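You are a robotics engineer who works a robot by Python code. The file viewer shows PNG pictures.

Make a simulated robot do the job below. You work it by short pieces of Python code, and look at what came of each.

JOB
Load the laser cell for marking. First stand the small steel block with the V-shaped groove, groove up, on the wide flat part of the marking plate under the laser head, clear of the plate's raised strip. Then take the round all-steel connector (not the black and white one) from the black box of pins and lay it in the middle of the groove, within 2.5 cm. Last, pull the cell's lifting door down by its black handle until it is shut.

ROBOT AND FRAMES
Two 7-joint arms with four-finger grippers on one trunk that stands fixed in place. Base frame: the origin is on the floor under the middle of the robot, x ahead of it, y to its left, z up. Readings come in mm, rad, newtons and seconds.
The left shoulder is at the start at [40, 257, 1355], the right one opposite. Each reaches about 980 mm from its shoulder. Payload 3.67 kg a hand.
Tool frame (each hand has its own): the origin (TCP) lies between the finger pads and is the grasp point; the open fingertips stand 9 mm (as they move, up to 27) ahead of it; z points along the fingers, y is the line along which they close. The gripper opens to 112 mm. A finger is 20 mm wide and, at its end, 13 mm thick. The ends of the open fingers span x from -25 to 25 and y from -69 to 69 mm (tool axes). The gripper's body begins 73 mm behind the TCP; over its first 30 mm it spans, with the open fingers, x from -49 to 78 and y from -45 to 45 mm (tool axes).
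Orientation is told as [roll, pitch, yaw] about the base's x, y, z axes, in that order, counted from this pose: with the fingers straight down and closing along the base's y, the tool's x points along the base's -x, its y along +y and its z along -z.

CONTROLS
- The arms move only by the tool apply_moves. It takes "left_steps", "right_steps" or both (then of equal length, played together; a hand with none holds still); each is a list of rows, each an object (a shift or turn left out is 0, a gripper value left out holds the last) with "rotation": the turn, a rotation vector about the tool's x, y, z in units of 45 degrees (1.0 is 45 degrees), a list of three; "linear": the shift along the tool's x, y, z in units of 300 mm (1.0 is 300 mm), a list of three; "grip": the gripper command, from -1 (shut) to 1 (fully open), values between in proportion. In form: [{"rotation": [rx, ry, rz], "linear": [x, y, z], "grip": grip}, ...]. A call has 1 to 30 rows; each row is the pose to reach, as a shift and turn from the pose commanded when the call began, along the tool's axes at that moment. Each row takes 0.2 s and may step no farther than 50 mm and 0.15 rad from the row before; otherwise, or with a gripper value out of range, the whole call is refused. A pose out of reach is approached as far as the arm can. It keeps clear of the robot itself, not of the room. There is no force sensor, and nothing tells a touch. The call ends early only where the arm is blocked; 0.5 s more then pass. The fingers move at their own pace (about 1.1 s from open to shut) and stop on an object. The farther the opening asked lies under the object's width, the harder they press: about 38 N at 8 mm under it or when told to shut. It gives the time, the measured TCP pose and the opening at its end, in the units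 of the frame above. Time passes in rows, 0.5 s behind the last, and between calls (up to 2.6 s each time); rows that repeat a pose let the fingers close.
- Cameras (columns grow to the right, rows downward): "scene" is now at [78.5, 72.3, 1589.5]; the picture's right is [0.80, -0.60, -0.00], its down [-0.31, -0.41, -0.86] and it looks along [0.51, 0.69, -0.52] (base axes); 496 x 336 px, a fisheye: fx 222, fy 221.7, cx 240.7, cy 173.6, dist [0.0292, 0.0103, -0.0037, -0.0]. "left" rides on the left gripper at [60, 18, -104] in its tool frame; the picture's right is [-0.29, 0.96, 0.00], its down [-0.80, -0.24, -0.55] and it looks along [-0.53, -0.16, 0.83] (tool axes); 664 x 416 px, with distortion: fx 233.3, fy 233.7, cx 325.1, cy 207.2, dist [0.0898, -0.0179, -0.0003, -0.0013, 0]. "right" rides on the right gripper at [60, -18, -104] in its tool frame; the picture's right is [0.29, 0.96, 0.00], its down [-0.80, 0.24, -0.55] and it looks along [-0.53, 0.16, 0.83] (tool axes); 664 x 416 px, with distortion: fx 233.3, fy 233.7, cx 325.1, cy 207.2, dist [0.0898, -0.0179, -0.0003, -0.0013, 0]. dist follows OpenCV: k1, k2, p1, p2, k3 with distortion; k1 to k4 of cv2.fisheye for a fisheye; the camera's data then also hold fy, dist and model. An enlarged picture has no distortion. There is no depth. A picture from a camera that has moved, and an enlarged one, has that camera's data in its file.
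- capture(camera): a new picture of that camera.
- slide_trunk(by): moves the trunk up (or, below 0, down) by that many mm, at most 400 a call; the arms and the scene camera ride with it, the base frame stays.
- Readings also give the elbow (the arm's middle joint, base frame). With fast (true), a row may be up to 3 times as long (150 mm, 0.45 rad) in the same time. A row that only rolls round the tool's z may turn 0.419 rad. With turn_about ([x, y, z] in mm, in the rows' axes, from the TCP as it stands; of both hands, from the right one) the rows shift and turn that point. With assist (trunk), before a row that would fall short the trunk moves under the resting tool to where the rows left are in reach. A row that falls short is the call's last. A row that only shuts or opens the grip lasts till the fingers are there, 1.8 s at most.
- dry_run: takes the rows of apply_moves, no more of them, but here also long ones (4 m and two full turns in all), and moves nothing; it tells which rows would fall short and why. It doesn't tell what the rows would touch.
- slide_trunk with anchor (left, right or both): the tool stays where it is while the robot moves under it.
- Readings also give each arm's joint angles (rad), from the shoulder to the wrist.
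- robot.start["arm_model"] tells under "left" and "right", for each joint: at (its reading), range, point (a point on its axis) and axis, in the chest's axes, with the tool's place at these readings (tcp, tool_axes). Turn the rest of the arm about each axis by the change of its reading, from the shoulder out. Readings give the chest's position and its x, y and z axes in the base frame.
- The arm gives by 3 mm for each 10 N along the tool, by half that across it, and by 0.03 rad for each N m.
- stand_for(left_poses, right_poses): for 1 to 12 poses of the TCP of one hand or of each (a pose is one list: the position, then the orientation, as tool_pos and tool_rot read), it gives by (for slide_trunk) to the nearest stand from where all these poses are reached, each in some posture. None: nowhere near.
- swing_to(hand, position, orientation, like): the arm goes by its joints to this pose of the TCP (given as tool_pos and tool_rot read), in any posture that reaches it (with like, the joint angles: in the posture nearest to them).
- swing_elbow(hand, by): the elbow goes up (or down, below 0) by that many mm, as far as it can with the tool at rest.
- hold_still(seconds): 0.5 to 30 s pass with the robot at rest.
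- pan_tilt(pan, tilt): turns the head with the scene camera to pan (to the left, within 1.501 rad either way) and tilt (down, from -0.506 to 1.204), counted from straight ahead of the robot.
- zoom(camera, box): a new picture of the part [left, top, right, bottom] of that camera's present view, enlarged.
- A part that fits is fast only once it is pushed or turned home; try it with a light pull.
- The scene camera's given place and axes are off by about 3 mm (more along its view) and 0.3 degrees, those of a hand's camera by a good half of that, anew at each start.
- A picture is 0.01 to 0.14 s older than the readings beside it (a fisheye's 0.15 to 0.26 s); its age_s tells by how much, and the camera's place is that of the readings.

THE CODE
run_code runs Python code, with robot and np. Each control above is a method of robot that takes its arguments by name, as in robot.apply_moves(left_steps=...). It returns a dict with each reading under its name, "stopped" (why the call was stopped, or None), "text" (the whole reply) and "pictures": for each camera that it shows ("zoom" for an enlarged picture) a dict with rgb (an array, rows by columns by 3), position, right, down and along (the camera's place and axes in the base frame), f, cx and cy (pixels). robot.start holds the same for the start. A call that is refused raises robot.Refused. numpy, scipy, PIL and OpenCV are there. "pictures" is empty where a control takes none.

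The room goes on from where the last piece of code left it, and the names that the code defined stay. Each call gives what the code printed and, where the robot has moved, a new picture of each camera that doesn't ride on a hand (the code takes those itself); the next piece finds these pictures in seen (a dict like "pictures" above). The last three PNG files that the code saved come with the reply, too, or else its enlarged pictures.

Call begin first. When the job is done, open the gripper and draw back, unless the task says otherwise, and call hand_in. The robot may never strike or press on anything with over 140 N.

Request:
begin()

```text
The code runs in /workdir/runs/start0.
time: 0.0
left_tool_pos: [332.8, 257.0, 1491.4]
left_tool_rot: [0.0, 0.0, 0.001]
left_grip_width: 111.7
left_joint angles: [0.106, 2.286, 0.649, 1.998, -0.579, 1.791, -2.379]
left_elbow: [44.1, 507.6, 1602.4]
right_tool_pos: [450.5, -256.5, 1494.0]
right_tool_rot: [0.0, -0.001, -0.002]
right_grip_width: 111.9
right_joint angles: [-0.213, 2.417, 0.738, 1.705, 2.457, -1.749, 0.642]
right_elbow: [119.5, -472.5, 1622.0]
trunk travel left (down, up): [-475.0, 39.0]
chest position: [3.8, 0.9, 1355.4]
chest axes: [[1.0, 0.0, -0.0029], [0.0, 1.0, -0.0001], [0.0029, 0.0001, 1.0]]
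head pan, tilt: [0.929, 0.541]
at 0 s; pictures: scene
```

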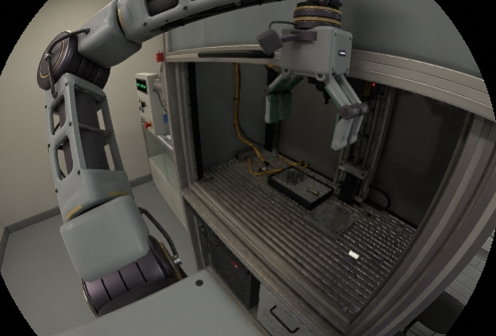

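```python
from PIL import Image
import json
def save(p,name,scale=1):
    im=Image.fromarray(p['rgb'])
    if scale!=1: im=im.resize((int(im.width*scale),int(im.height*scale)),Image.LANCZOS)
    im.save(name)
print({k:v for k,v in robot.start.items() if k not in('pictures','text')})
print({k:v for k,v in robot.start['pictures']['scene'].items() if k!='rgb'})
s=robot.capture(camera='scene')['pictures']['scene']; save(s,'s.png',2.5)
l=robot.capture(camera='left')['pictures']['left']; save(l,'l.png',1.5)
r=robot.capture(camera='right')['pictures']['right']; save(r,'r.png',1.5)
print({k:v for k,v in l.items() if k!='rgb'})
```

```text
{'stopped': None, 'time': 0.0, 'left_tool_pos': [332.8, 257.0, 1491.4], 'left_tool_rot': [0.0, 0.0, 0.001], 'left_grip_width': 111.7, 'left_joint angles': [0.106, 2.286, 0.649, 1.998, -0.579, 1.791, -2.379], 'left_elbow': [44.1, 507.6, 1602.4], 'right_tool_pos': [450.5, -256.5, 1494.0], 'right_tool_rot': [0.0, -0.001, -0.002], 'right_grip_width': 111.9, 'right_joint angles': [-0.213, 2.417, 0.738, 1.705, 2.457, -1.749, 0.642], 'right_elbow': [119.5, -472.5, 1622.0], 'trunk travel left (down, up)': [-475.0, 39.0], 'chest position': [3.8, 0.9, 1355.4], 'chest axes': [[1.0, 0.0, -0.0029], [0.0, 1.0, -0.0001], [0.0029, 0.0001, 1.0]], 'head pan, tilt': [0.929, 0.541], 'arm_model': {'left': {'at': [0.10664, 2.28551, 0.64996, 1.9991, -0.57997, 1.79071, -2.37836], 'range': [[-1.15192, 2.96706], [-0.40143, 2.56563], [-2.56563, 2.56563], [0.03491, 2.51327], [-2.86234, 2.86234], [-2.00713, 2.00713], [-3.00197, 3.00197]], 'point': [[36.1, 180.9, 1.0], [36.1, 256.3, 1.1], [28.6, 336.0, 69.8], [35.0, 508.9, 247.6], [132.8, 439.6, 302.4], [324.2, 256.3, 362.6], [324.4, 256.3, 307.6]], 'axis': [[0.0, -1.0, -0.0001], [0.994, 0.0, 0.1092], [0.0716, -0.7552, -0.6516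], [0.6672, 0.5219, -0.5315], [-0.7042, 0.6745, -0.2216], [0.6912, 0.7227, 0.0034], [-0.0049, 0.0, 1.0]], 'slides': [False, False, False, False, False, False, False], 'tcp': [325.2, 256.3, 141.1], 'tool_axes': [[-1.0, -0.0001, -0.0049], [-0.0001, 1.0, 0.0], [0.0049, 0.0, -1.0]]}, 'right': {'at': [-0.21345, 2.41746, 0.7388, 1.70501, 2.45673, -1.7483, 0.64211], 'range': [[-1.15192, 2.96706], [-0.40143, 2.56563], [-2.56563, 2.56563], [0.03491, 2.51327], [-2.86234, 2.86234], [-2.00713, 2.00713], [-3.00197, 3.00197]], 'point': [[36.1, -181.3, 1.0], [36.1, -256.7, 1.0], [52.6, -326.6, 78.2], [117.6, -473.3, 267.5], [226.9, -417.1, 315.4], [440.9, -257.2, 364.6], [441.2, -257.2, 309.6]], 'axis': [[0.0, -1.0, -0.0001], [-0.9779, 0.0, 0.2091], [0.1566, -0.6626, 0.7324], [-0.5561, 0.5536, 0.6198], [0.7879, 0.5885, 0.1813], [0.598, -0.8015, 0.003], [0.0056, 0.0005, -1.0]], 'slides': [False, False, False, False, False, False, False], 'tcp': [442.2, -257.1, 143.1], 'tool_axes': [[-1.0, 0.0011, -0.0056], [0.0011, 1.0, 0.0005], [0.0056, 0.0005, -1.0]]}}}
{'position': array([  78.5,   72.3, 1589.5]), 'right': array([ 0.801 , -0.5987, -0.0022]), 'down': array([-0.3105, -0.4123, -0.8565]), 'along': array([ 0.5119,  0.6867, -0.5161]), 'f': 222.0, 'cx': 240.7, 'cy': 173.6, 'fy': 221.7, 'dist': array([ 0.0292,  0.0103, -0.0037, -0.    ]), 'model': 'fisheye', 'age_s': 0.227}
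{'position': array([ 274.7,  275.2, 1596.4]), 'right': array([ 0.2883,  0.9575, -0.0022]), 'down': array([ 0.798 , -0.239 ,  0.5532]), 'along': array([ 0.5291, -0.1613, -0.833 ]), 'f': 233.3, 'cx': 325.1, 'cy': 207.2, 'fy': 233.7, 'dist': array([ 0.0898, -0.0179, -0.0003, -0.0013,  0.    ]), 'model': 'radial', 'age_s': 0.022}
at 0 s; pictures: s.png, l.png, r.png
```

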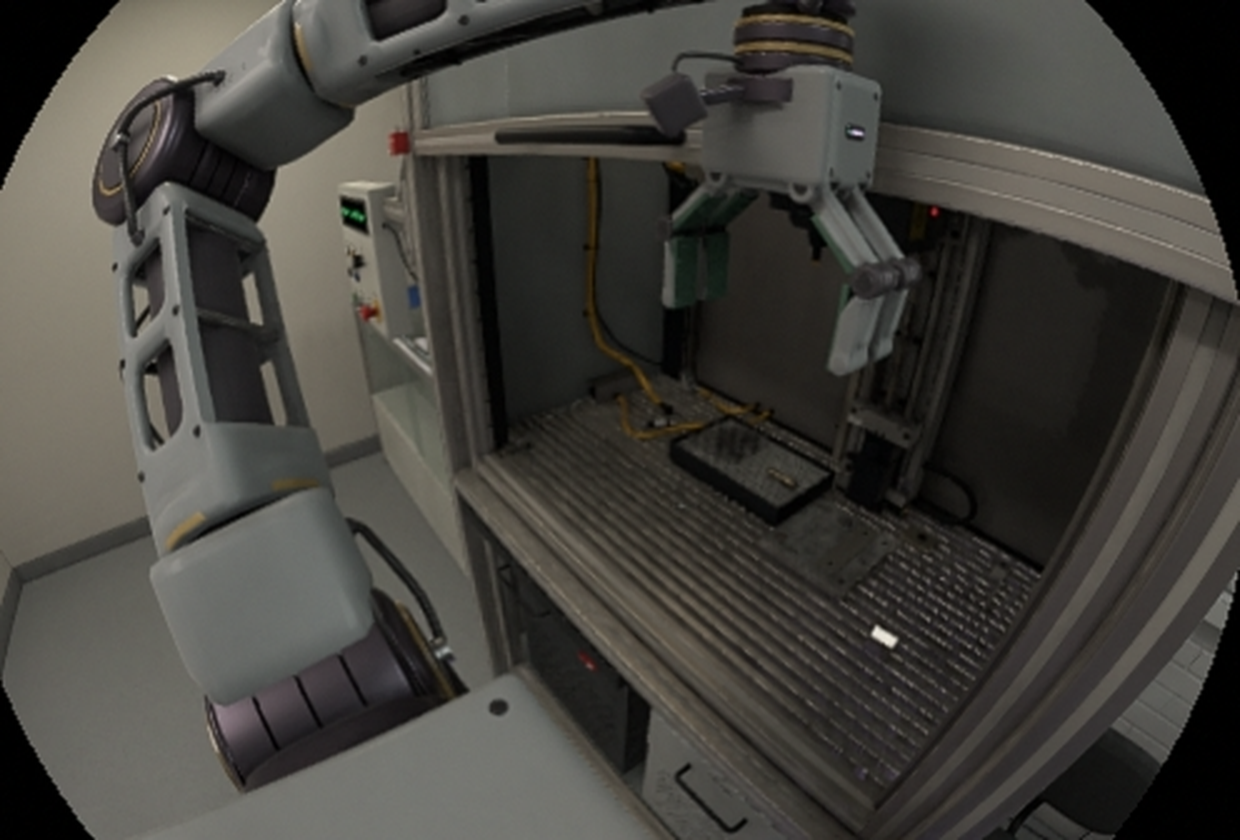

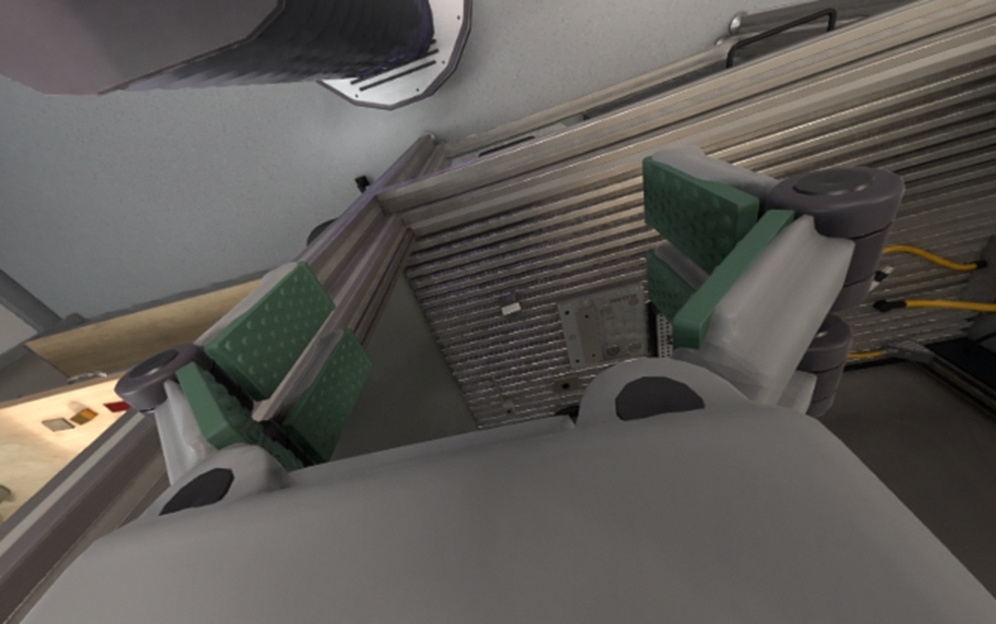

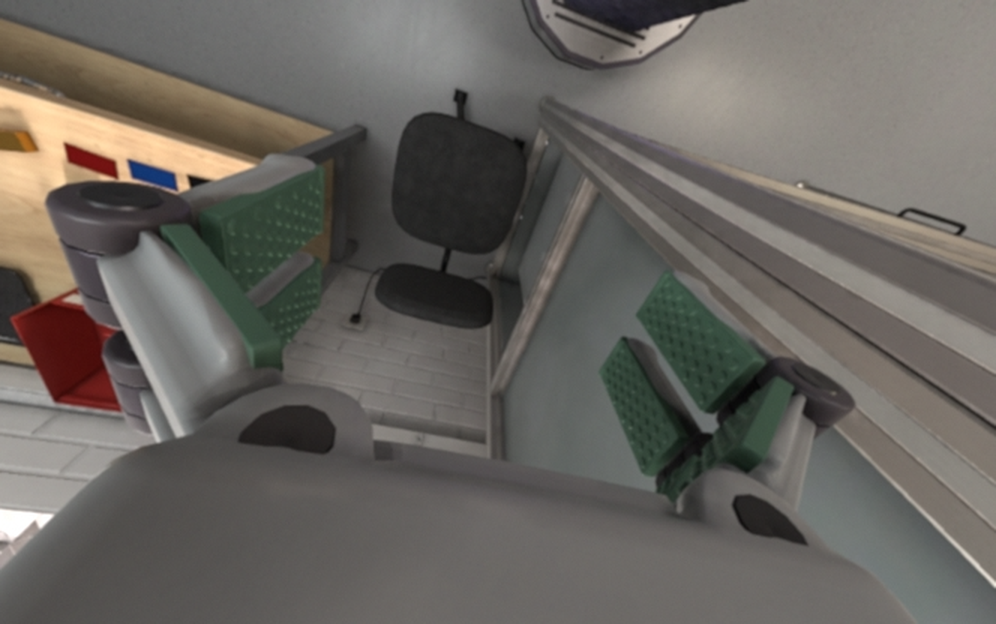

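```python
import cv2
from scipy.spatial.transform import Rotation as Rot
def camR(p): return np.array([p['right'],p['down'],p['along']]).T
def Kof(p): return np.array([[p['f'],0,p['cx']],[0,p.get('fy',p['f']),p['cy']],[0,0,1.]])
def ray(p,u,v):
    pt=np.array([[[u,v]]],float)
    m=p.get('model')
    if m=='fisheye': n=cv2.fisheye.undistortPoints(pt,Kof(p),np.array(p['dist'],float))[0,0]
    elif m=='radial': n=cv2.undistortPointsIter(pt,Kof(p),np.array(p['dist'],float),None,None,(3,100,1e-9))[0,0]
    else: n=np.array([(u-p['cx'])/p['f'],(v-p['cy'])/p.get('fy',p['f'])])
    d=camR(p)@np.array([n[0],n[1],1.]); return np.array(p['position'],float),d/np.linalg.norm(d)
def proj(p,P):
    P=np.atleast_2d(np.array(P,float)); c=(P-p['position'])@camR(p)
    m=p.get('model')
    if m=='fisheye': return cv2.fisheye.projectPoints(c[None],np.zeros(3),np.zeros(3),Kof(p),np.array(p['dist'],float))[0][0]
    d=np.array(p['dist'],float) if m=='radial' else np.zeros(5)
    return cv2.projectPoints(c,np.zeros(3),np.zeros(3),Kof(p),d)[0][:,0]
def onz(p,u,v,z):
    o,d=ray(p,u,v); return o+d*(z-o[2])/d[2]
def tri(*obs):
    A=np.zeros((3,3));b=np.zeros(3);rs=[]
    for p,u,v in obs:
        o,d=ray(p,u,v);M=np.eye(3)-np.outer(d,d);A+=M;b+=M@o;rs.append((M,o))
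    X=np.linalg.solve(A,b); return X.round(1),[round(float(np.linalg.norm(M@(X-o))),1) for M,o in rs]
def Z(cam,box,name,gam=1.0):
    z=robot.zoom(camera=cam,box=box)['pictures']['zoom']
    im=(255*(z['rgb']/255.)**gam).astype(np.uint8); Image.fromarray(im).save(name); return z
z1=Z('scene',[255,150,385,280],'z1.png',0.7)
z2=Z('left',[310,150,460,290],'z2.png',0.8)
z3=Z('scene',[150,20,310,120],'z3.png',0.7)
print(z1['rgb'].shape,{k:v for k,v in z1.items() if k!='rgb'})
```

```text
(496, 496, 3) {'position': array([  78.5,   72.3, 1589.5]), 'right': array([ 0.801 , -0.5987, -0.0022]), 'down': array([-0.3105, -0.4123, -0.8565]), 'along': array([ 0.5119,  0.6867, -0.5161]), 'f': 662.3, 'cx': -43.2, 'cy': 89.6, 'age_s': 0.227}
at 0 s; pictures: z1.png, z2.png, z3.png
```

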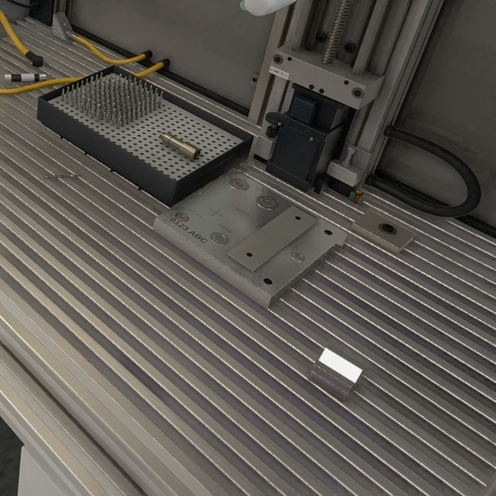

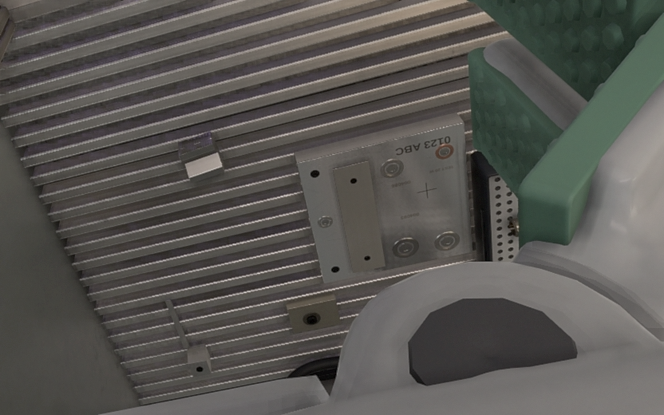

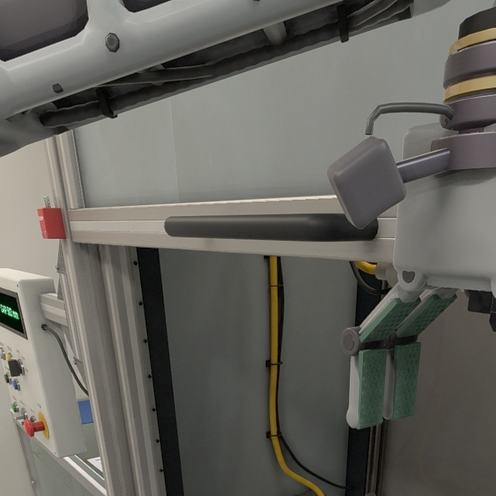

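```python
for n,a,b in [('red',(181,217),(444,152)),('h1',(268,282),(315,173)),('h2',(328,232),(335,269)),('blk',(340,365),(203,165)),('cross',(216,213),(427,189)),('sh1',(249,254),(353,181)),('sh2',(297,218),(367,258)),('tab',(388,228),(312,318))]:
    print(n,tri((z1,*a),(z2,*b)))
z4=Z('scene',[335,235,375,275],'z4.png',0.7)
z5=Z('scene',[285,165,335,215],'z5.png',0.7)
z6=Z('left',[325,190,365,222],'z6.png',0.8)
```

```text
red (array([757.4, 455.4, 946.9]), [3.1, 3.1])
h1 (array([747.7, 315.1, 943.4]), [3.8, 3.8])
h2 (array([895.4, 314.9, 945.2]), [3.5, 3.5])
blk (array([698.1, 198.1, 946.8]), [2.8, 2.8])
cross (array([807.5, 433.6, 942.7]), [4.6, 4.6])
sh1 (array([764.4, 353.9, 951.4]), [3.2, 3.2])
sh2 (array([887. , 355.1, 946.6]), [3.0, 3.0])
tab (array([985.3, 272.7, 933.1]), [4.4, 4.4])
at 0 s; pictures: z4.png, z5.png, z6.png
```

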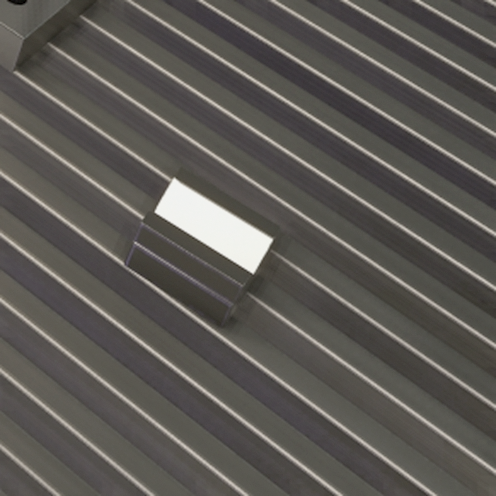

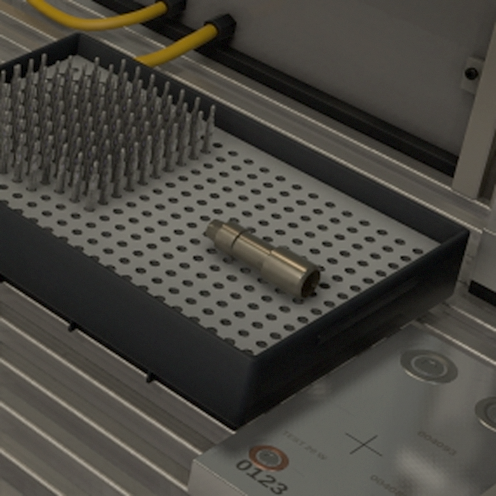

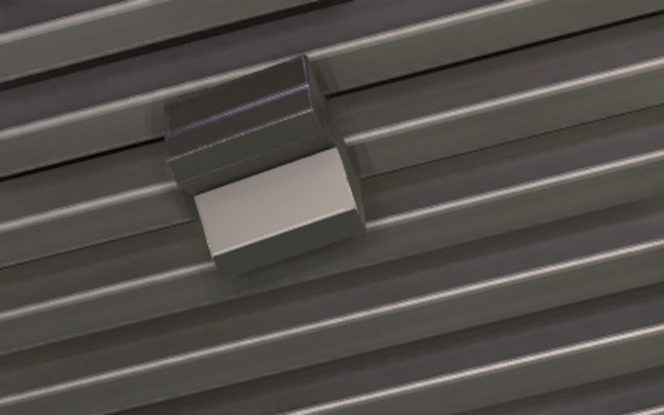

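```python
def cap(cam,name=None,scale=1,gam=1.0):
    p=robot.capture(camera=cam)['pictures'][cam]
    if name:
        q=dict(p); q['rgb']=(255*(p['rgb']/255.)**gam).astype(np.uint8); save(q,name,scale)
    return p
s0=s;l0=l;r0=r
robot.pan_tilt(pan=0.35,tilt=0.35)
s1=cap('scene','s1.png',2.5,0.75)
print(s1['position'])
z7=Z('scene',[110,50,350,290],'z7.png',0.7)
robot.pan_tilt(pan=0.7,tilt=-0.1)
s2=cap('scene','s2.png',2.5,0.75)
print(s2['position'])
```

```text
[ 112.1   32.1 1606.9]
[  91.4   56.3 1648.1]
at 3 s; pictures: scene, s1.png, z7.png, s2.png
```

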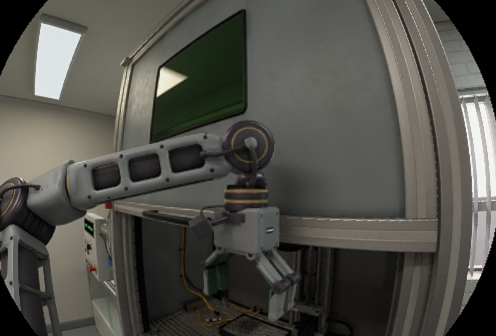

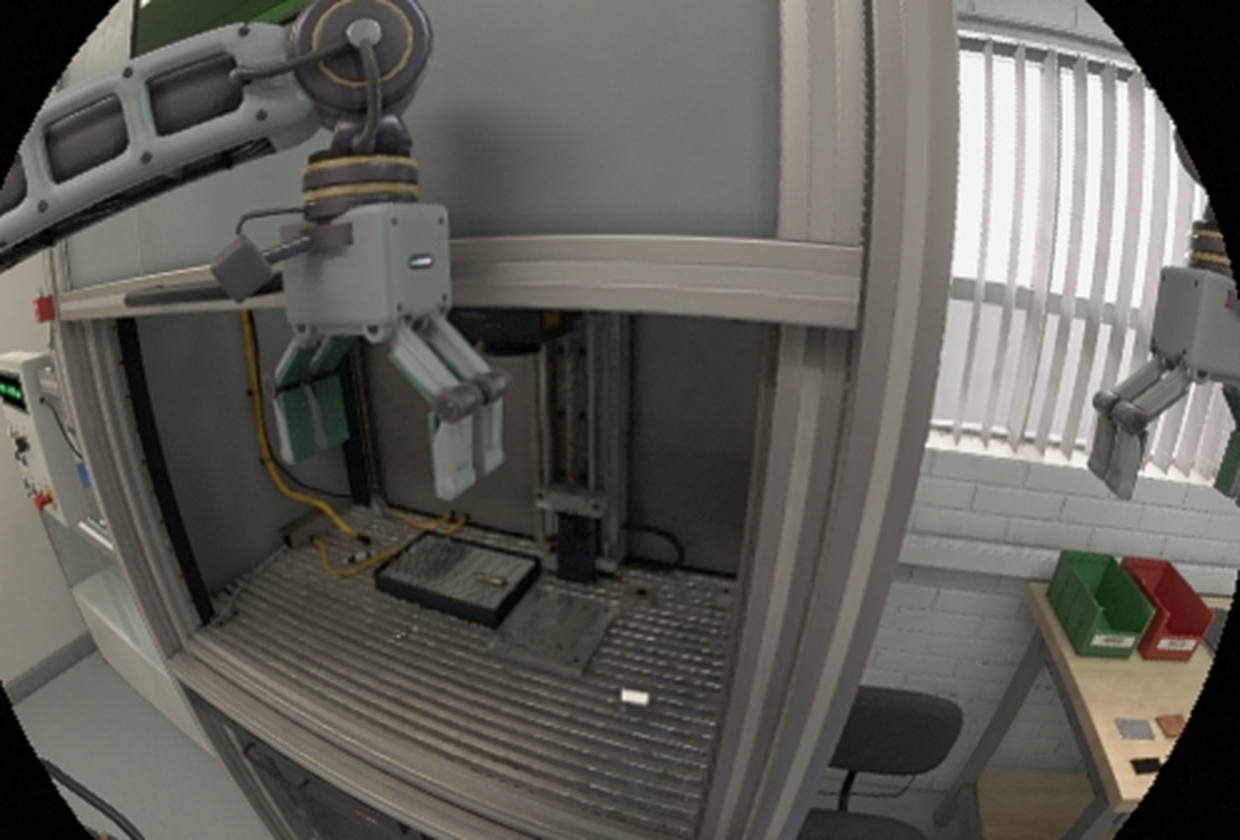

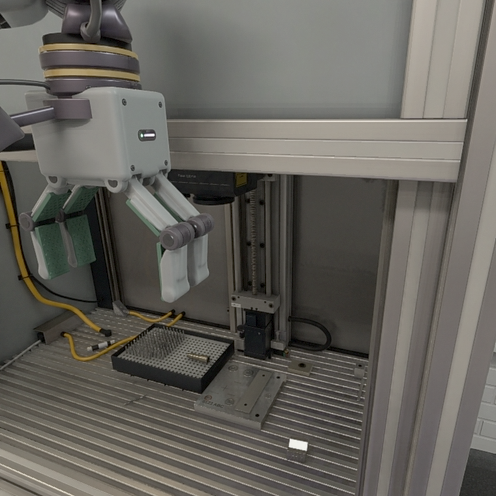

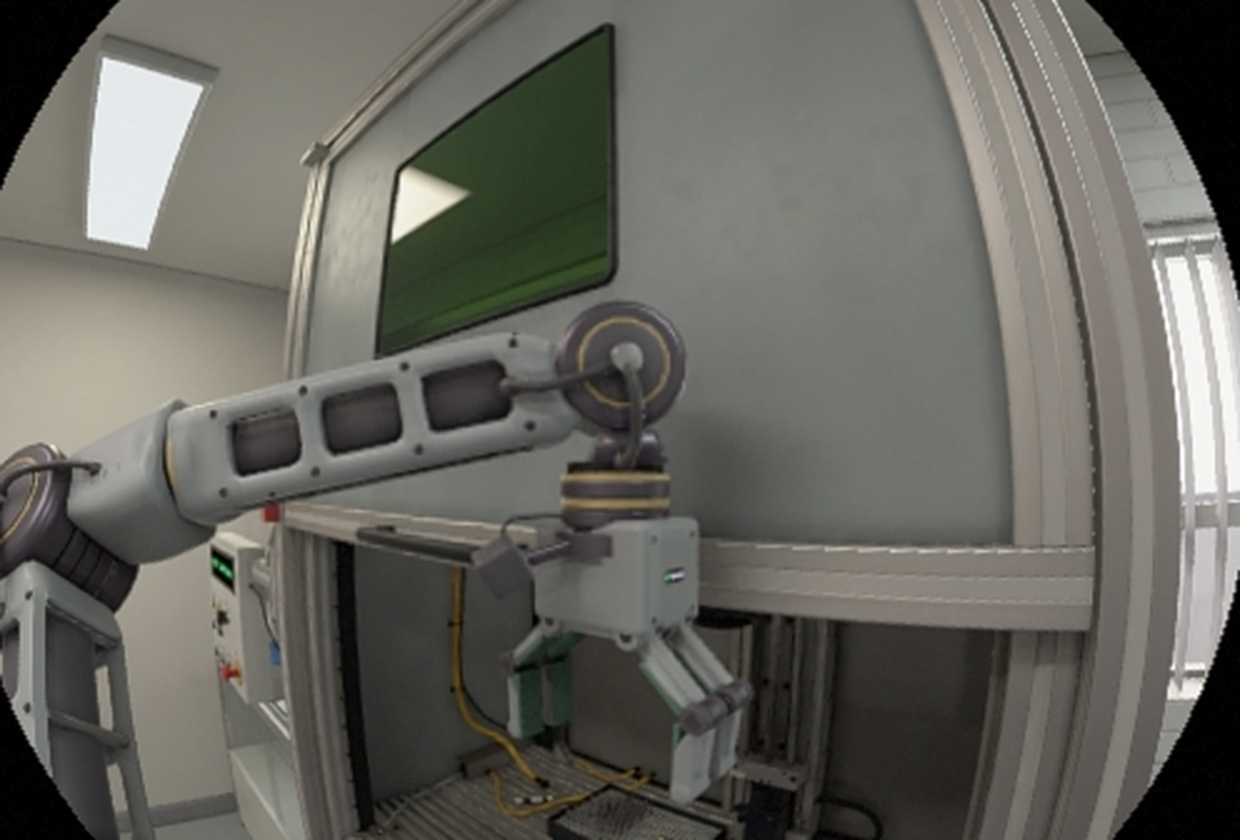

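```python
for zz in (900,930,960):
    print(zz,[onz(s0,u/2.5,v/2.5,zz).round() for u,v in [(457,475),(600,640),(860,830),(492,452),(1040,572)]], onz(l0,378/1.5,195/1.5,zz).round(), onz(l0,407/1.5,268/1.5,zz).round())
# door rail right end corners
print(tri((s1,860/2.5,247/2.5),(s2,1093/2.5,548/2.5)))
print(tri((s1,857/2.5,328/2.5),(s2,1090/2.5,630/2.5)))
print(tri((s1,127/2.5,298/2.5),(s2,358/2.5,533/2.5),(s0,497/2.5,137/2.5)))
# post foot / floor
print(onz(l0,432/1.5,135/1.5,0),onz(r0,545/1.5,100/1.5,0))
print(tri((l0,432/1.5,135/1.5),(r0,545/1.5,100/1.5)))
```

```text
900 [array([ 405., 1041.,  900.]), array([394., 502., 900.]), array([451.,  45., 900.]), array([ 511., 1078.,  900.]), array([1141.,   35.,  900.])] [400.  15. 900.] [558.   3. 900.]
930 [array([391., 999., 930.]), array([381., 483., 930.]), array([435.,  46., 930.]), array([ 492., 1034.,  930.]), array([1095.,   36.,  930.])] [394.  26. 930.] [546.  15. 930.]
960 [array([376., 957., 960.]), array([367., 465., 960.]), array([419.,  47., 960.]), array([474., 990., 960.]), array([1049.,   38.,  960.])] [389.  37. 960.] [534.  27. 960.]
(array([ 4.3620e+02, -2.0000e-01,  1.6082e+03]), [1.0, 1.0])
(array([ 441.1,   -2.4, 1561.6]), [1.5, 1.5])
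(array([ 401. ,  719.8, 1586.6]), [1.2, 1.7, 1.6])
[409.67078768  -3.46312156   0.        ] [420.11491255 -36.70311879   0.        ]
(array([ 420.3,  -21.4, -104.9]), [1.8, 1.8])
at 3 s; pictures: none, as the robot has not moved
```

```python
def show(r):
    print({k:r[k] for k in r if k.startswith('left') or k in('stopped','time','chest position','trunk travel left (down, up)')})
robot.pan_tilt(pan=0.6,tilt=0.35)
r=robot.slide_trunk(by=-200); show(r)
s3=cap('scene','s3.png',2.5,0.75)
l3=cap('left','l3.png',1.5,0.8)
z8=Z('scene',[170,60,370,260],'z8.png',0.7)
```

```text
{'stopped': None, 'time': 7.0, 'left_tool_pos': [333.0, 256.2, 1292.6], 'left_tool_rot': [0.0, 0.001, 0.001], 'left_grip_width': 111.7, 'left_joint angles': [0.106, 2.288, 0.649, 1.997, -0.579, 1.791, -2.379], 'left_elbow': [38.6, 509.0, 1401.3], 'trunk travel left (down, up)': [-275.0, 239.0], 'chest position': [3.1, -0.1, 1154.7]}
at 7 s; pictures: scene, s3.png, l3.png, z8.png
```

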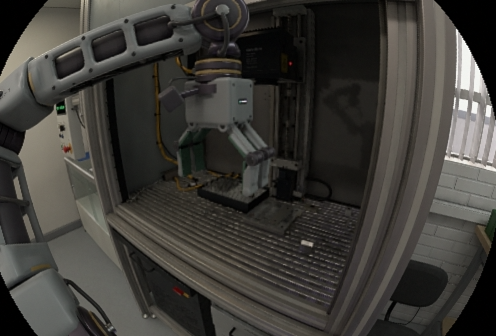

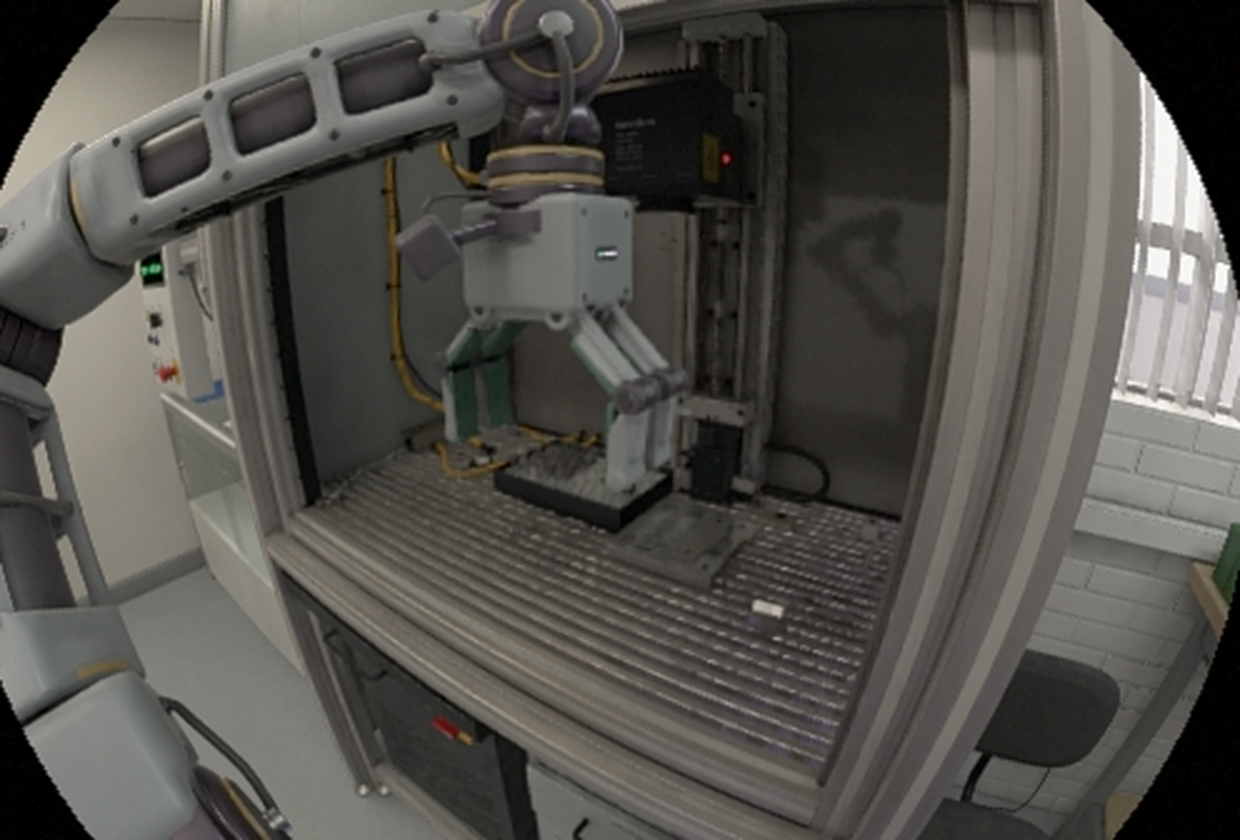

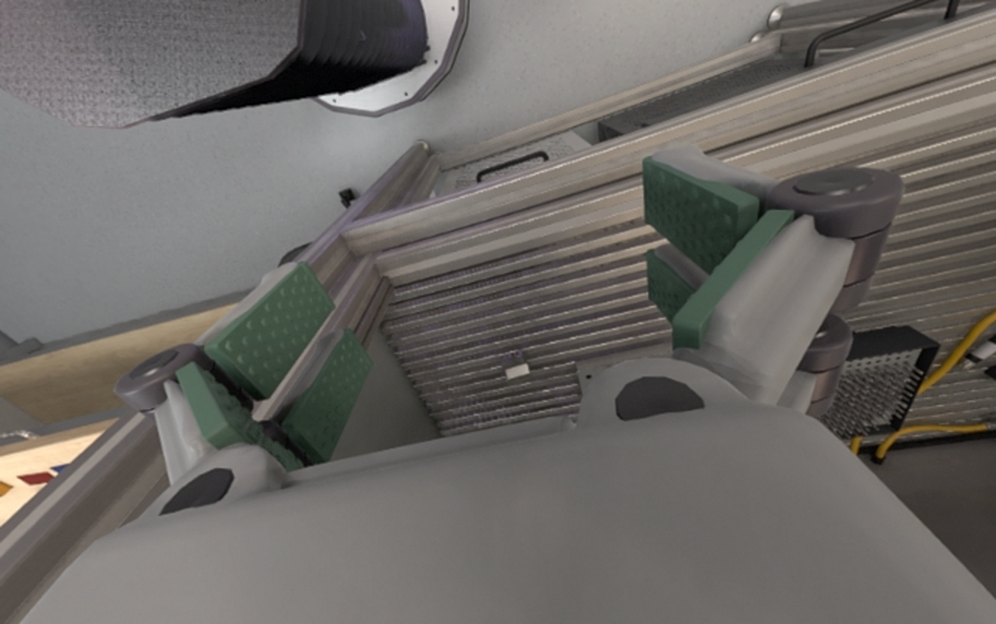

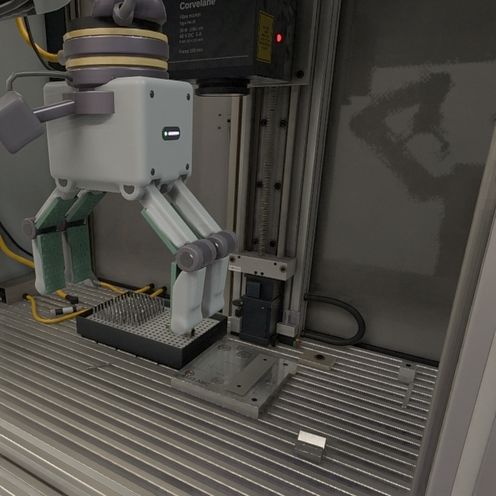

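```python
print('lens',tri((z8,222,93),(z7,213,201)))
print('head corner',tri((z8,252,76),(z7,235,196)))
print('blk',tri((z8,312,439),(z7,298,446),(z1,340,365),(z2,203,165)))
R0=np.diag([-1.,1,-1])
def rpy2R(a): return Rot.from_euler('xyz',a).as_matrix()@R0
def R2rpy(R): return Rot.from_matrix(R@R0.T).as_euler('xyz')
def Rlean(a,yaw=0):
    a=np.radians(a); R=np.array([[np.cos(a),0,np.sin(a)],[0,-1,0],[np.sin(a),0,-np.cos(a)]]).T
    return Rot.from_euler('z',yaw,degrees=True).as_matrix()@R
last=r
def pose(r=None):
    r=r or last; return np.array(r['left_tool_pos']),rpy2R(r['left_tool_rot'])
AM=robot.start['arm_model']['left']
def fk(q,chest):
    pts=[np.array(p,float) for p in AM['point']]; ax=[np.array(a,float)/np.linalg.norm(a) for a in AM['axis']]
    T=np.eye(4); out=[]
    for i in range(7):
        out.append(T[:3,:3]@pts[i]+T[:3,3])
        Ri=Rot.from_rotvec(ax[i]*(q[i]-AM['at'][i])).as_matrix(); Ti=np.eye(4);Ti[:3,:3]=Ri;Ti[:3,3]=pts[i]-Ri@pts[i]; T=T@Ti
    tcp=T[:3,:3]@np.array(AM['tcp'])+T[:3,3]; R=T[:3,:3]@np.array(AM['tool_axes']).T
    return tcp+chest,R,np.array(out)+chest
print(fk(r['left_joint angles'],np.array(r['chest position'])))
def mkrows(p0,R0_,wps,step=30,rstep=0.1,grip=None):
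    rows=[];pa,Ra=p0,R0_
    for pb,Rb in wps:
        pb=np.array(pb,float); rv=Rot.from_matrix(Ra.T@Rb).as_rotvec()
        n=max(1,int(np.ceil(max(np.linalg.norm(pb-pa)/step,np.linalg.norm(rv)/rstep))))
        for i in range(1,n+1):
            p=pa+(pb-pa)*i/n; R=Ra@Rot.from_rotvec(rv*i/n).as_matrix()
            row={'linear':(R0_.T@(p-p0)/300).tolist(),'rotation':(Rot.from_matrix(R0_.T@R).as_rotvec()/(np.pi/4)).tolist()}
            if grip is not None: row['grip']=grip
            rows.append(row)
        pa,Ra=pb,Rb
    return rows
for a in (25,35,45):
    print(a,robot.stand_for(left_poses=[[698,198,945,*R2rpy(Rlean(a))],[807,433,965,*R2rpy(Rlean(a))],[820,570,960,*R2rpy(Rlean(a))]])['text'])
print(onz(z5,262,258,960),onz(z5,210,230,960),onz(z5,310,282,960))
```

```text
lens (array([ 804. ,  426.2, 1446.5]), [0.9, 0.9])
head corner (array([ 777.4,  361.9, 1466.3]), [2.5, 2.5])
blk (array([701.1, 196.1, 944.7]), [2.1, 3.2, 1.6, 4.9])
(array([ 328.69866163,  256.18974391, 1296.07654012]), array([[-1.00000411e+00, -1.25949756e-03,  3.76981435e-03],
       [-1.25751787e-03,  9.99999073e-01,  5.30995252e-04],
       [-3.77047964e-03,  5.26734181e-04, -1.00000476e+00]]), array([[  39.2       ,  180.8       , 1155.7       ],
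       [  39.20005917,  256.2       , 1155.79999998],
       [  31.72250166,  335.72767331, 1224.70185273],
       [  38.21032266,  508.20508091, 1402.90864846],
       [ 136.16428601,  439.04702656, 1457.61289493],
       [ 327.94899758,  256.07227195, 1517.57749769],
       [ 328.08683753,  256.10135159, 1462.57731446]]))
25 by: None
35 by: None
45 by: 0.0
[884.55213285 553.40552818 960.        ] [883.31070141 589.46223594 960.        ] [887.12345942 522.57849791 960.        ]
at 7 s; pictures: scene
```

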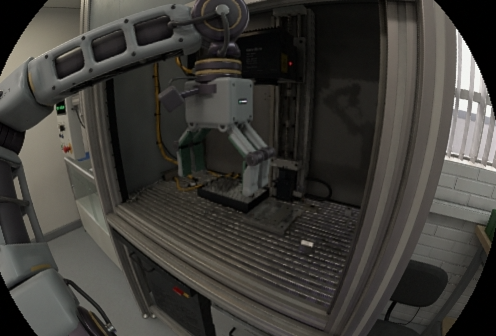

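```python
cmd=[*pose(r)]
cmd[0]=np.array([333.,256.5,1292.]); cmd[1]=R0.copy()
def go(wps,step=30,rstep=0.1,grip=None,dry=False,quiet=False,resync=True):
    global last,cmd
    p0,Rr=cmd
    rows=mkrows(p0,Rr,wps,step,rstep,grip)
    if dry:
        d=robot.dry_run(left_steps=rows[:30]); print(len(rows),d['text']); return d
    assert len(rows)<=30,len(rows)
    r=robot.apply_moves(left_steps=rows); last=r
    p,R=pose(r); pt,Rt=np.array(wps[-1][0],float),wps[-1][1]
    e=p-pt; er=Rot.from_matrix(R@Rt.T).as_rotvec()
    cmd=[pt,Rt]
    if not quiet or r['stopped']: print('pos',p,'err',e.round(1),er.round(3),'w',r['left_grip_width'],'stop',r['stopped'],'q',r['left_joint angles'],'elbow',r['left_elbow'],'chest',r['chest position'])
    return r
rows=[{'rotation':[0,0,-4*i/15]} for i in range(1,16)]
print(robot.dry_run(left_steps=rows)['text'])
r=robot.apply_moves(left_steps=rows); last=r; print(r['text'])
cmd[1]=Rlean(0)
```

```text
every row is in reach
time: 11.1
left_tool_pos: [333.2, 257.2, 1292.3]
left_tool_rot: [0.002, -0.005, 3.141]
left_grip_width: 111.7
left_joint angles: [0.194, 2.375, 0.531, 1.998, -0.518, 1.744, 0.679]
left_elbow: [17.6, 488.7, 1418.5]
right_tool_pos: [450.6, -256.9, 1293.8]
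right_tool_rot: [0.0, 0.001, -0.002]
right_grip_width: 111.9
right_joint angles: [-0.216, 2.419, 0.74, 1.703, 2.456, -1.749, 0.642]
right_elbow: [121.3, -473.6, 1423.4]
left joints allow a turn about the tool's z of: [4.014, -2.443]
trunk travel left (down, up): [-275.0, 239.0]
chest position: [3.0, -0.1, 1154.3]
chest axes: [[1.0, 0.0, -0.0027], [0.0, 1.0, 0.0], [0.0027, 0.0, 1.0]]
head pan, tilt: [0.6, 0.349]
at 11 s; pictures: scene
```

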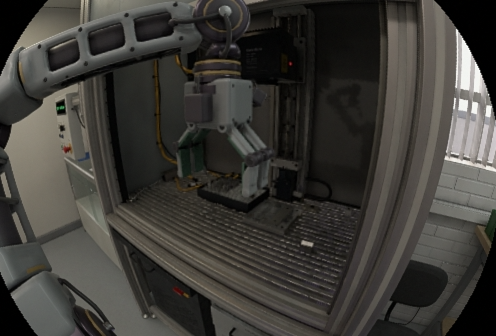

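```python
wp=[([480,250,1180],Rlean(20)),([660,215,1080],Rlean(40))]
go(wp,dry=True)
go(wp)
la=cap('left','la.png',1.5,0.8)
```

```text
14 every row is in reach
pos [ 658.1  216.4 1082.4] err [-1.9  1.4  2.4] [-0.002  0.002 -0.001] w 111.7 stop None q [-0.674, 2.384, 0.75, 1.927, -1.677, 0.881, 1.147] elbow [226.9, 482.1, 1351.3] chest [4.5, -0.6, 1152.3]
at 14 s; pictures: scene, la.png
```

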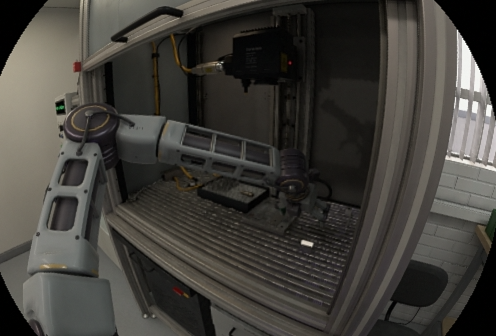

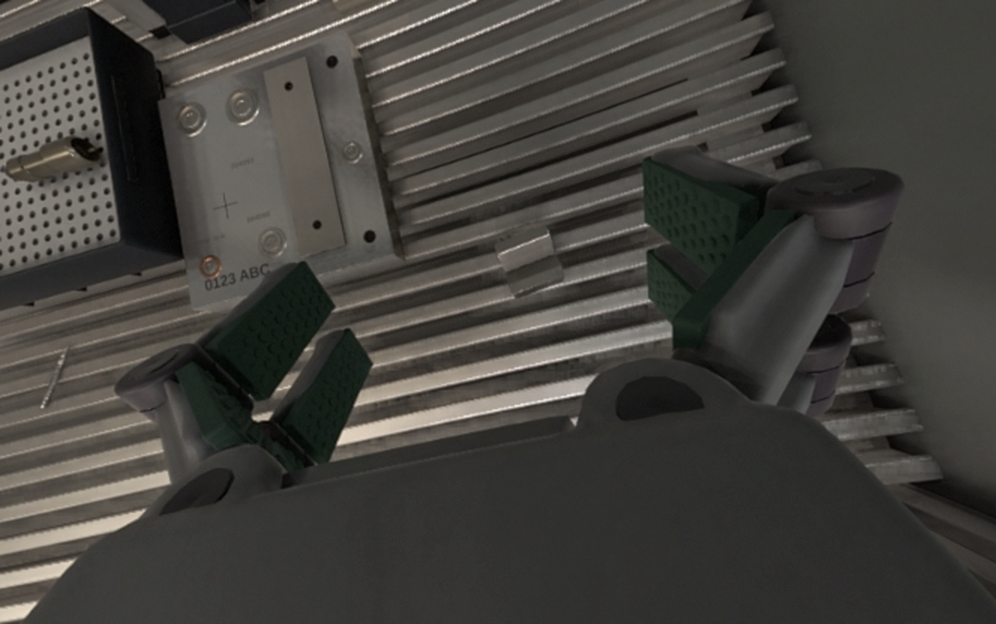

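```python
a1=Z('left',[318,140,398,210],'a1.png',0.7)
a2=Z('left',[90,10,290,220],'a2.png',0.8)
a3=Z('left',[0,40,130,180],'a3.png',0.8)
print(a1['rgb'].shape,a2['rgb'].shape,a3['rgb'].shape,a1['position'])
```

```text
(415, 664, 3) (415, 664, 3) (415, 664, 3) [ 637.2  197.7 1201.1]
at 14 s; pictures: a1.png, a2.png, a3.png
```

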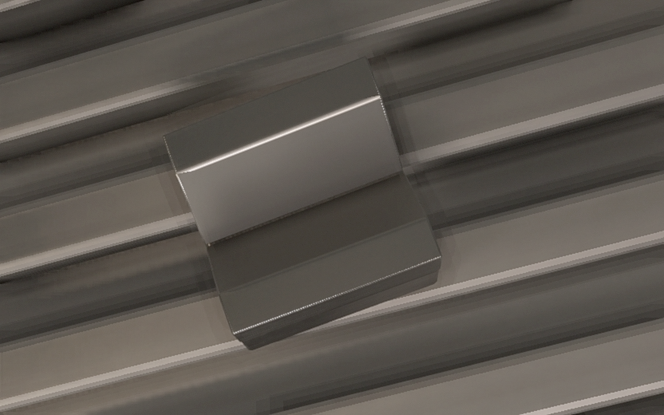

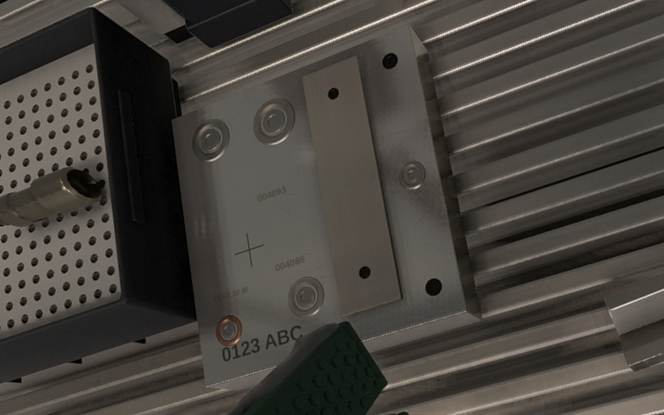

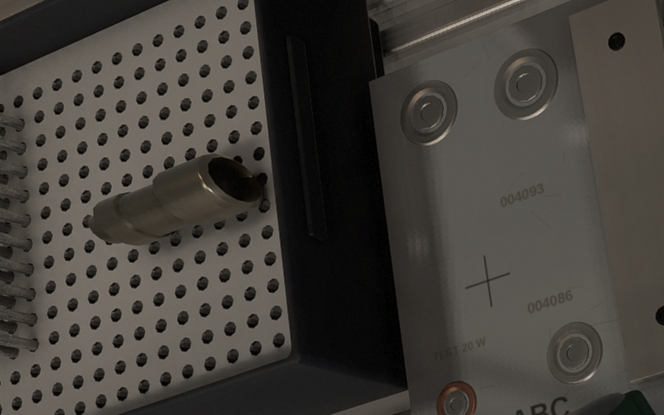

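```python
wp=[([730,340,1085],Rlean(45))]
go(wp)
lb=cap('left','lb.png',1.5,0.8)
def box_at(p,P,w,h=None):
    u,v=proj(p,P)[0]; h=h or w*0.625
    return [int(max(0,u-w/2)),int(max(0,v-h/2)),int(min(663,u+w/2)),int(min(415,v+h/2))]
b1=Z('left',box_at(lb,[698,197,945],100),'b1.png',0.7)
b2=Z('left',box_at(lb,[820,390,945],260),'b2.png',0.8)
```

```text
pos [ 729.7  341.3 1086.3] err [-0.3  1.3  1.3] [-0.001  0.005  0.003] w 111.7 stop None q [-0.728, 2.246, 0.689, 1.709, -1.67, 0.74, 0.843] elbow [213.4, 517.5, 1313.9] chest [4.8, -1.7, 1153.8]
at 16 s; pictures: scene, lb.png, b1.png, b2.png
```

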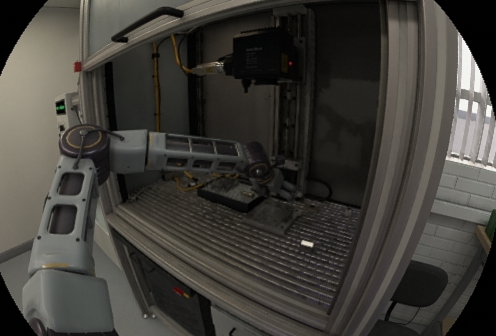

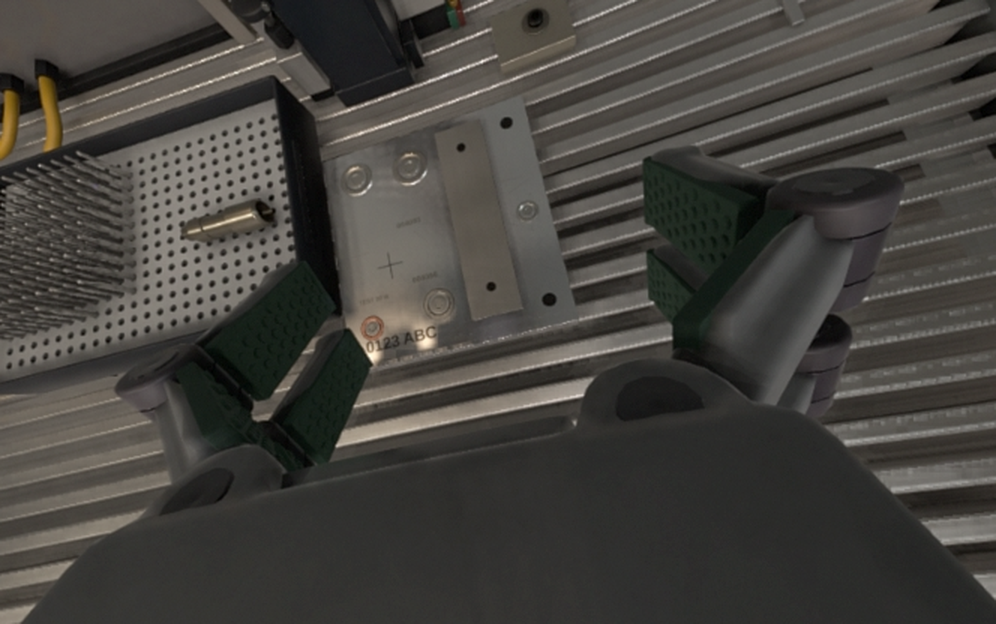

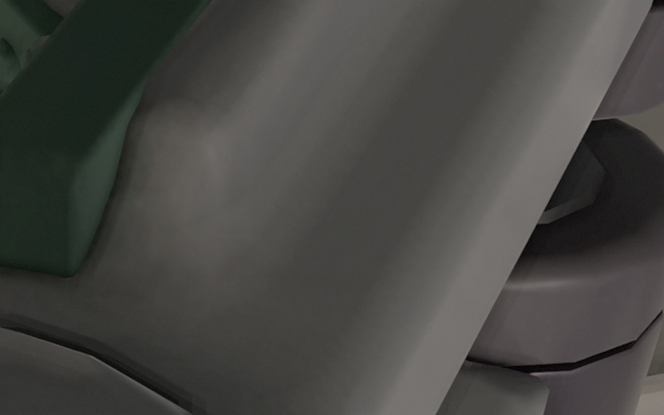

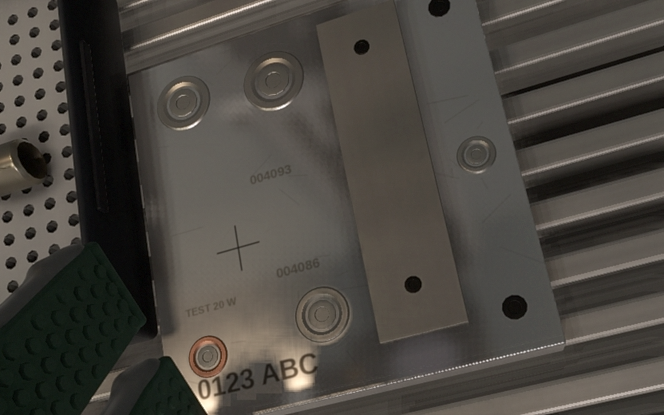

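```python
for n,a,b in [('red',(229,329),(208,355)),('cross',(249,249),(238,248)),('h1',(433.5,287),(514.5,307)),('h2',(390,61),(439,7)),('sh1',(364.5,272),(413.5,284.5)),('sh2',(333,94),(362,47)),('ring',(210,139),(184,102)),('ring2',(274,121),(273,80)),('stripcorner',(402,298),(468,323)),('stripfarleft',(302,76),(317,26))]:
    print(n,tri((a2,*a),(b2,*b)))
b3=Z('left',box_at(lb,[850,545,960],110),'b3.png',0.8)
go([([790,500,1085],Rlean(48))])
lc=cap('left','lc.png',1.5,0.8)
c3=Z('left',box_at(lc,[860,545,960],120),'c3.png',0.8)
```

```text
red (array([764.8, 460.2, 944.2]), [0.0, 0.0])
cross (array([812.1, 437.2, 944.6]), [0.2, 0.2])
h1 (array([751.9, 318.4, 944.8]), [0.2, 0.2])
h2 (array([902.4, 318.5, 944.5]), [0.0, 0.0])
sh1 (array([771.8, 358.1, 948.3]), [0.1, 0.1])
sh2 (array([891.5, 358.2, 948.4]), [0.2, 0.2])
ring (array([895.7, 453.5, 945.7]), [0.0, 0.0])
ring2 (array([893.2, 406. , 943.7]), [0.1, 0.1])
stripcorner (array([750.2, 338.8, 945.8]), [0.2, 0.2])
stripfarleft (array([911.4, 377.6, 948. ]), [0.4, 0.4])
pos [ 788.5  500.1 1086. ] err [-1.5  0.1  1. ] [ 0.     0.008 -0.004] w 111.7 stop None q [-0.892, 2.162, 0.757, 1.318, -1.368, 0.639, 0.272] elbow [223.8, 534.6, 1271.8] chest [3.4, 0.5, 1154.7]
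at 18 s; pictures: scene, b3.png, lc.png, c3.png
```

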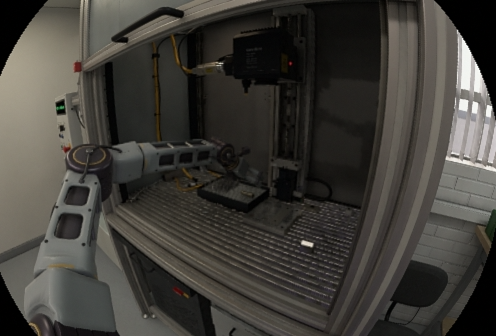

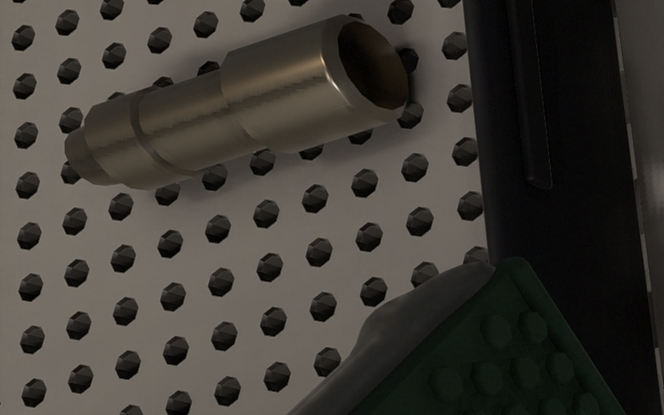

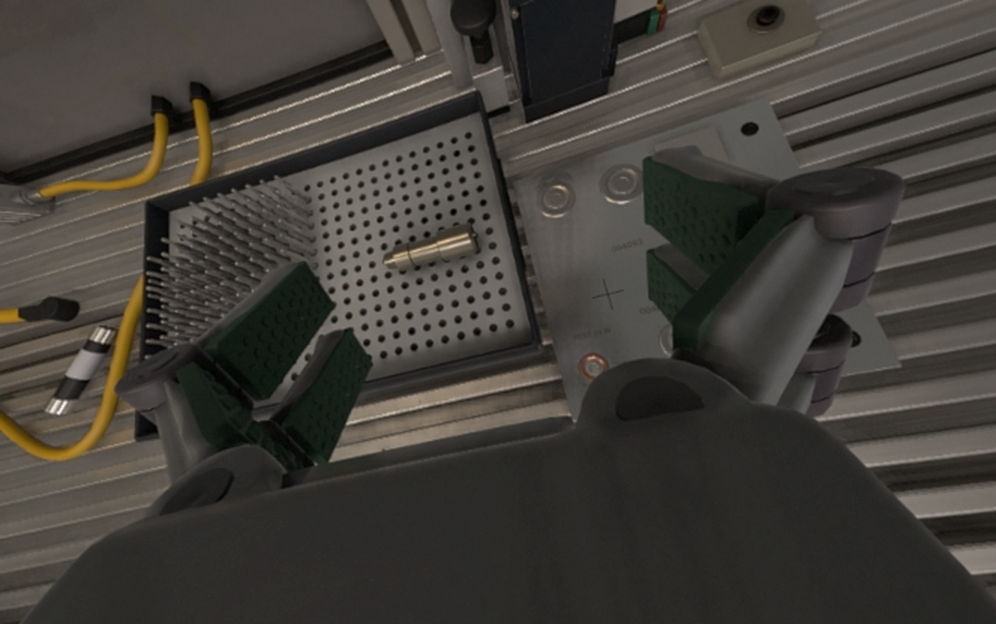

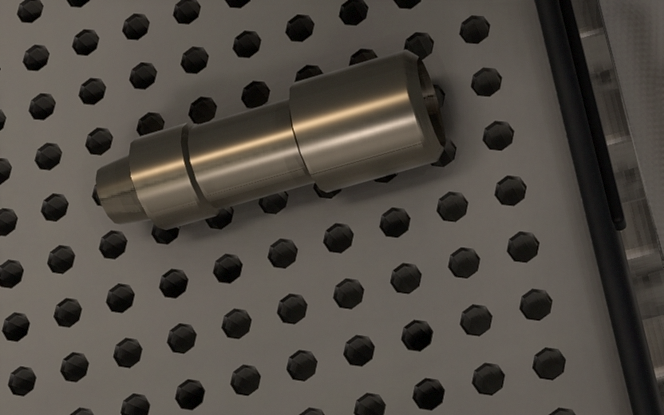

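```python
print('open end',tri((b3,374,68),(c3,432,108)))
print('open end',tri((a3,235,180),(c3,432,108)))
print('tip',tri((b3,80,150),(c3,106,192)))
print('box near right corner top',tri((a3,298,357),(lc,536/1.5,346/1.5)))
print('box far right corner top',tri((lb,275/1.5,78/1.5),(lc,478/1.5,92/1.5)))
# holes: first next to open end
print('hole',tri((b3,459,98),(c3,498,135)),tri((b3,465,151),(c3,511,190)),tri((b3,417,166),(c3,453,206)))
print('hole',tri((b3,455,45),(c3,486,81)),tri((b3,470,205),(c3,523,246)))
# block
for n,a,b in [('far-left top',(164,137),None),('far-right top',(368,57),None),('near-left',(233,333),None),('near-right',(440,257),None),('V l',(209,245),None),('V r',(402,172),None)]:
    print(n,[onz(a1,*a,z).round(1) for z in (940,950,955)])
print('nearleft',tri((a1,233,333),(z6,309,85),(z4,134,241)))
print('nearright',tri((a1,440,257),(z6,168,137),(z4,237,305)))
print('far groove edge left',tri((a1,178,174),(z6,357,208),(z4,176,178)))
print('far groove edge right',tri((a1,380,96),(z6,213,257),(z4,273,240)))
print('bottom left',tri((a1,250,349),(z6,304,56),(z4,125,263)))
```

```text
open end (array([868.6, 518.2, 974.8]), [0.0, 0.0])
open end (array([868.9, 518.3, 974.4]), [0.1, 0.1])
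tip (array([869.3, 585.7, 977.8]), [0.1, 0.1])
box near right corner top (array([783.9, 492.9, 977.6]), [0.8, 0.8])
box far right corner top (array([980.2, 492.5, 977.9]), [0.8, 0.8])
hole (array([863.9, 508.1, 964.3]), [0.3, 0.3]) (array([852. , 508. , 964.2]), [0.3, 0.3]) (array([852.5, 520. , 963.3]), [0.2, 0.2])
hole (array([876.2, 508.2, 964. ]), [0.3, 0.3]) (array([840.1, 508. , 964.1]), [0.2, 0.2])
far-left top [array([718.9, 222.7, 940. ]), array([715.8, 221.8, 950. ]), array([714.2, 221.3, 955. ])]
far-right top [array([723.1, 181.5, 940. ]), array([719.8, 182.2, 950. ]), array([718.2, 182.5, 955. ])]
near-left [array([678.4, 218.7, 940. ]), array([676.8, 217.9, 950. ]), array([676. , 217.5, 955. ])]
near-right [array([682.5, 178.1, 940. ]), array([680.8, 178.8, 950. ]), array([679.9, 179.2, 955. ])]
V l [array([696. , 219.2, 940. ]), array([693.8, 218.3, 950. ]), array([692.6, 217.9, 955. ])]
V r [array([699.9, 180.8, 940. ]), array([697.5, 181.5, 950. ]), array([696.3, 181.8, 955. ])]
nearleft (array([678.3, 216.7, 932. ]), [2.9, 4.1, 3.4])
nearright (array([683.1, 176.6, 931.5]), [1.2, 3.9, 3.5])
far groove edge left (array([708.6, 219.4, 945.7]), [2.0, 3.5, 3.6])
far groove edge right (array([713.3, 180.2, 943.8]), [1.5, 2.9, 2.7])
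bottom left (array([676.4, 215.9, 919.9]), [2.1, 3.8, 3.3])
at 18 s; pictures: none, as the robot has not moved
```

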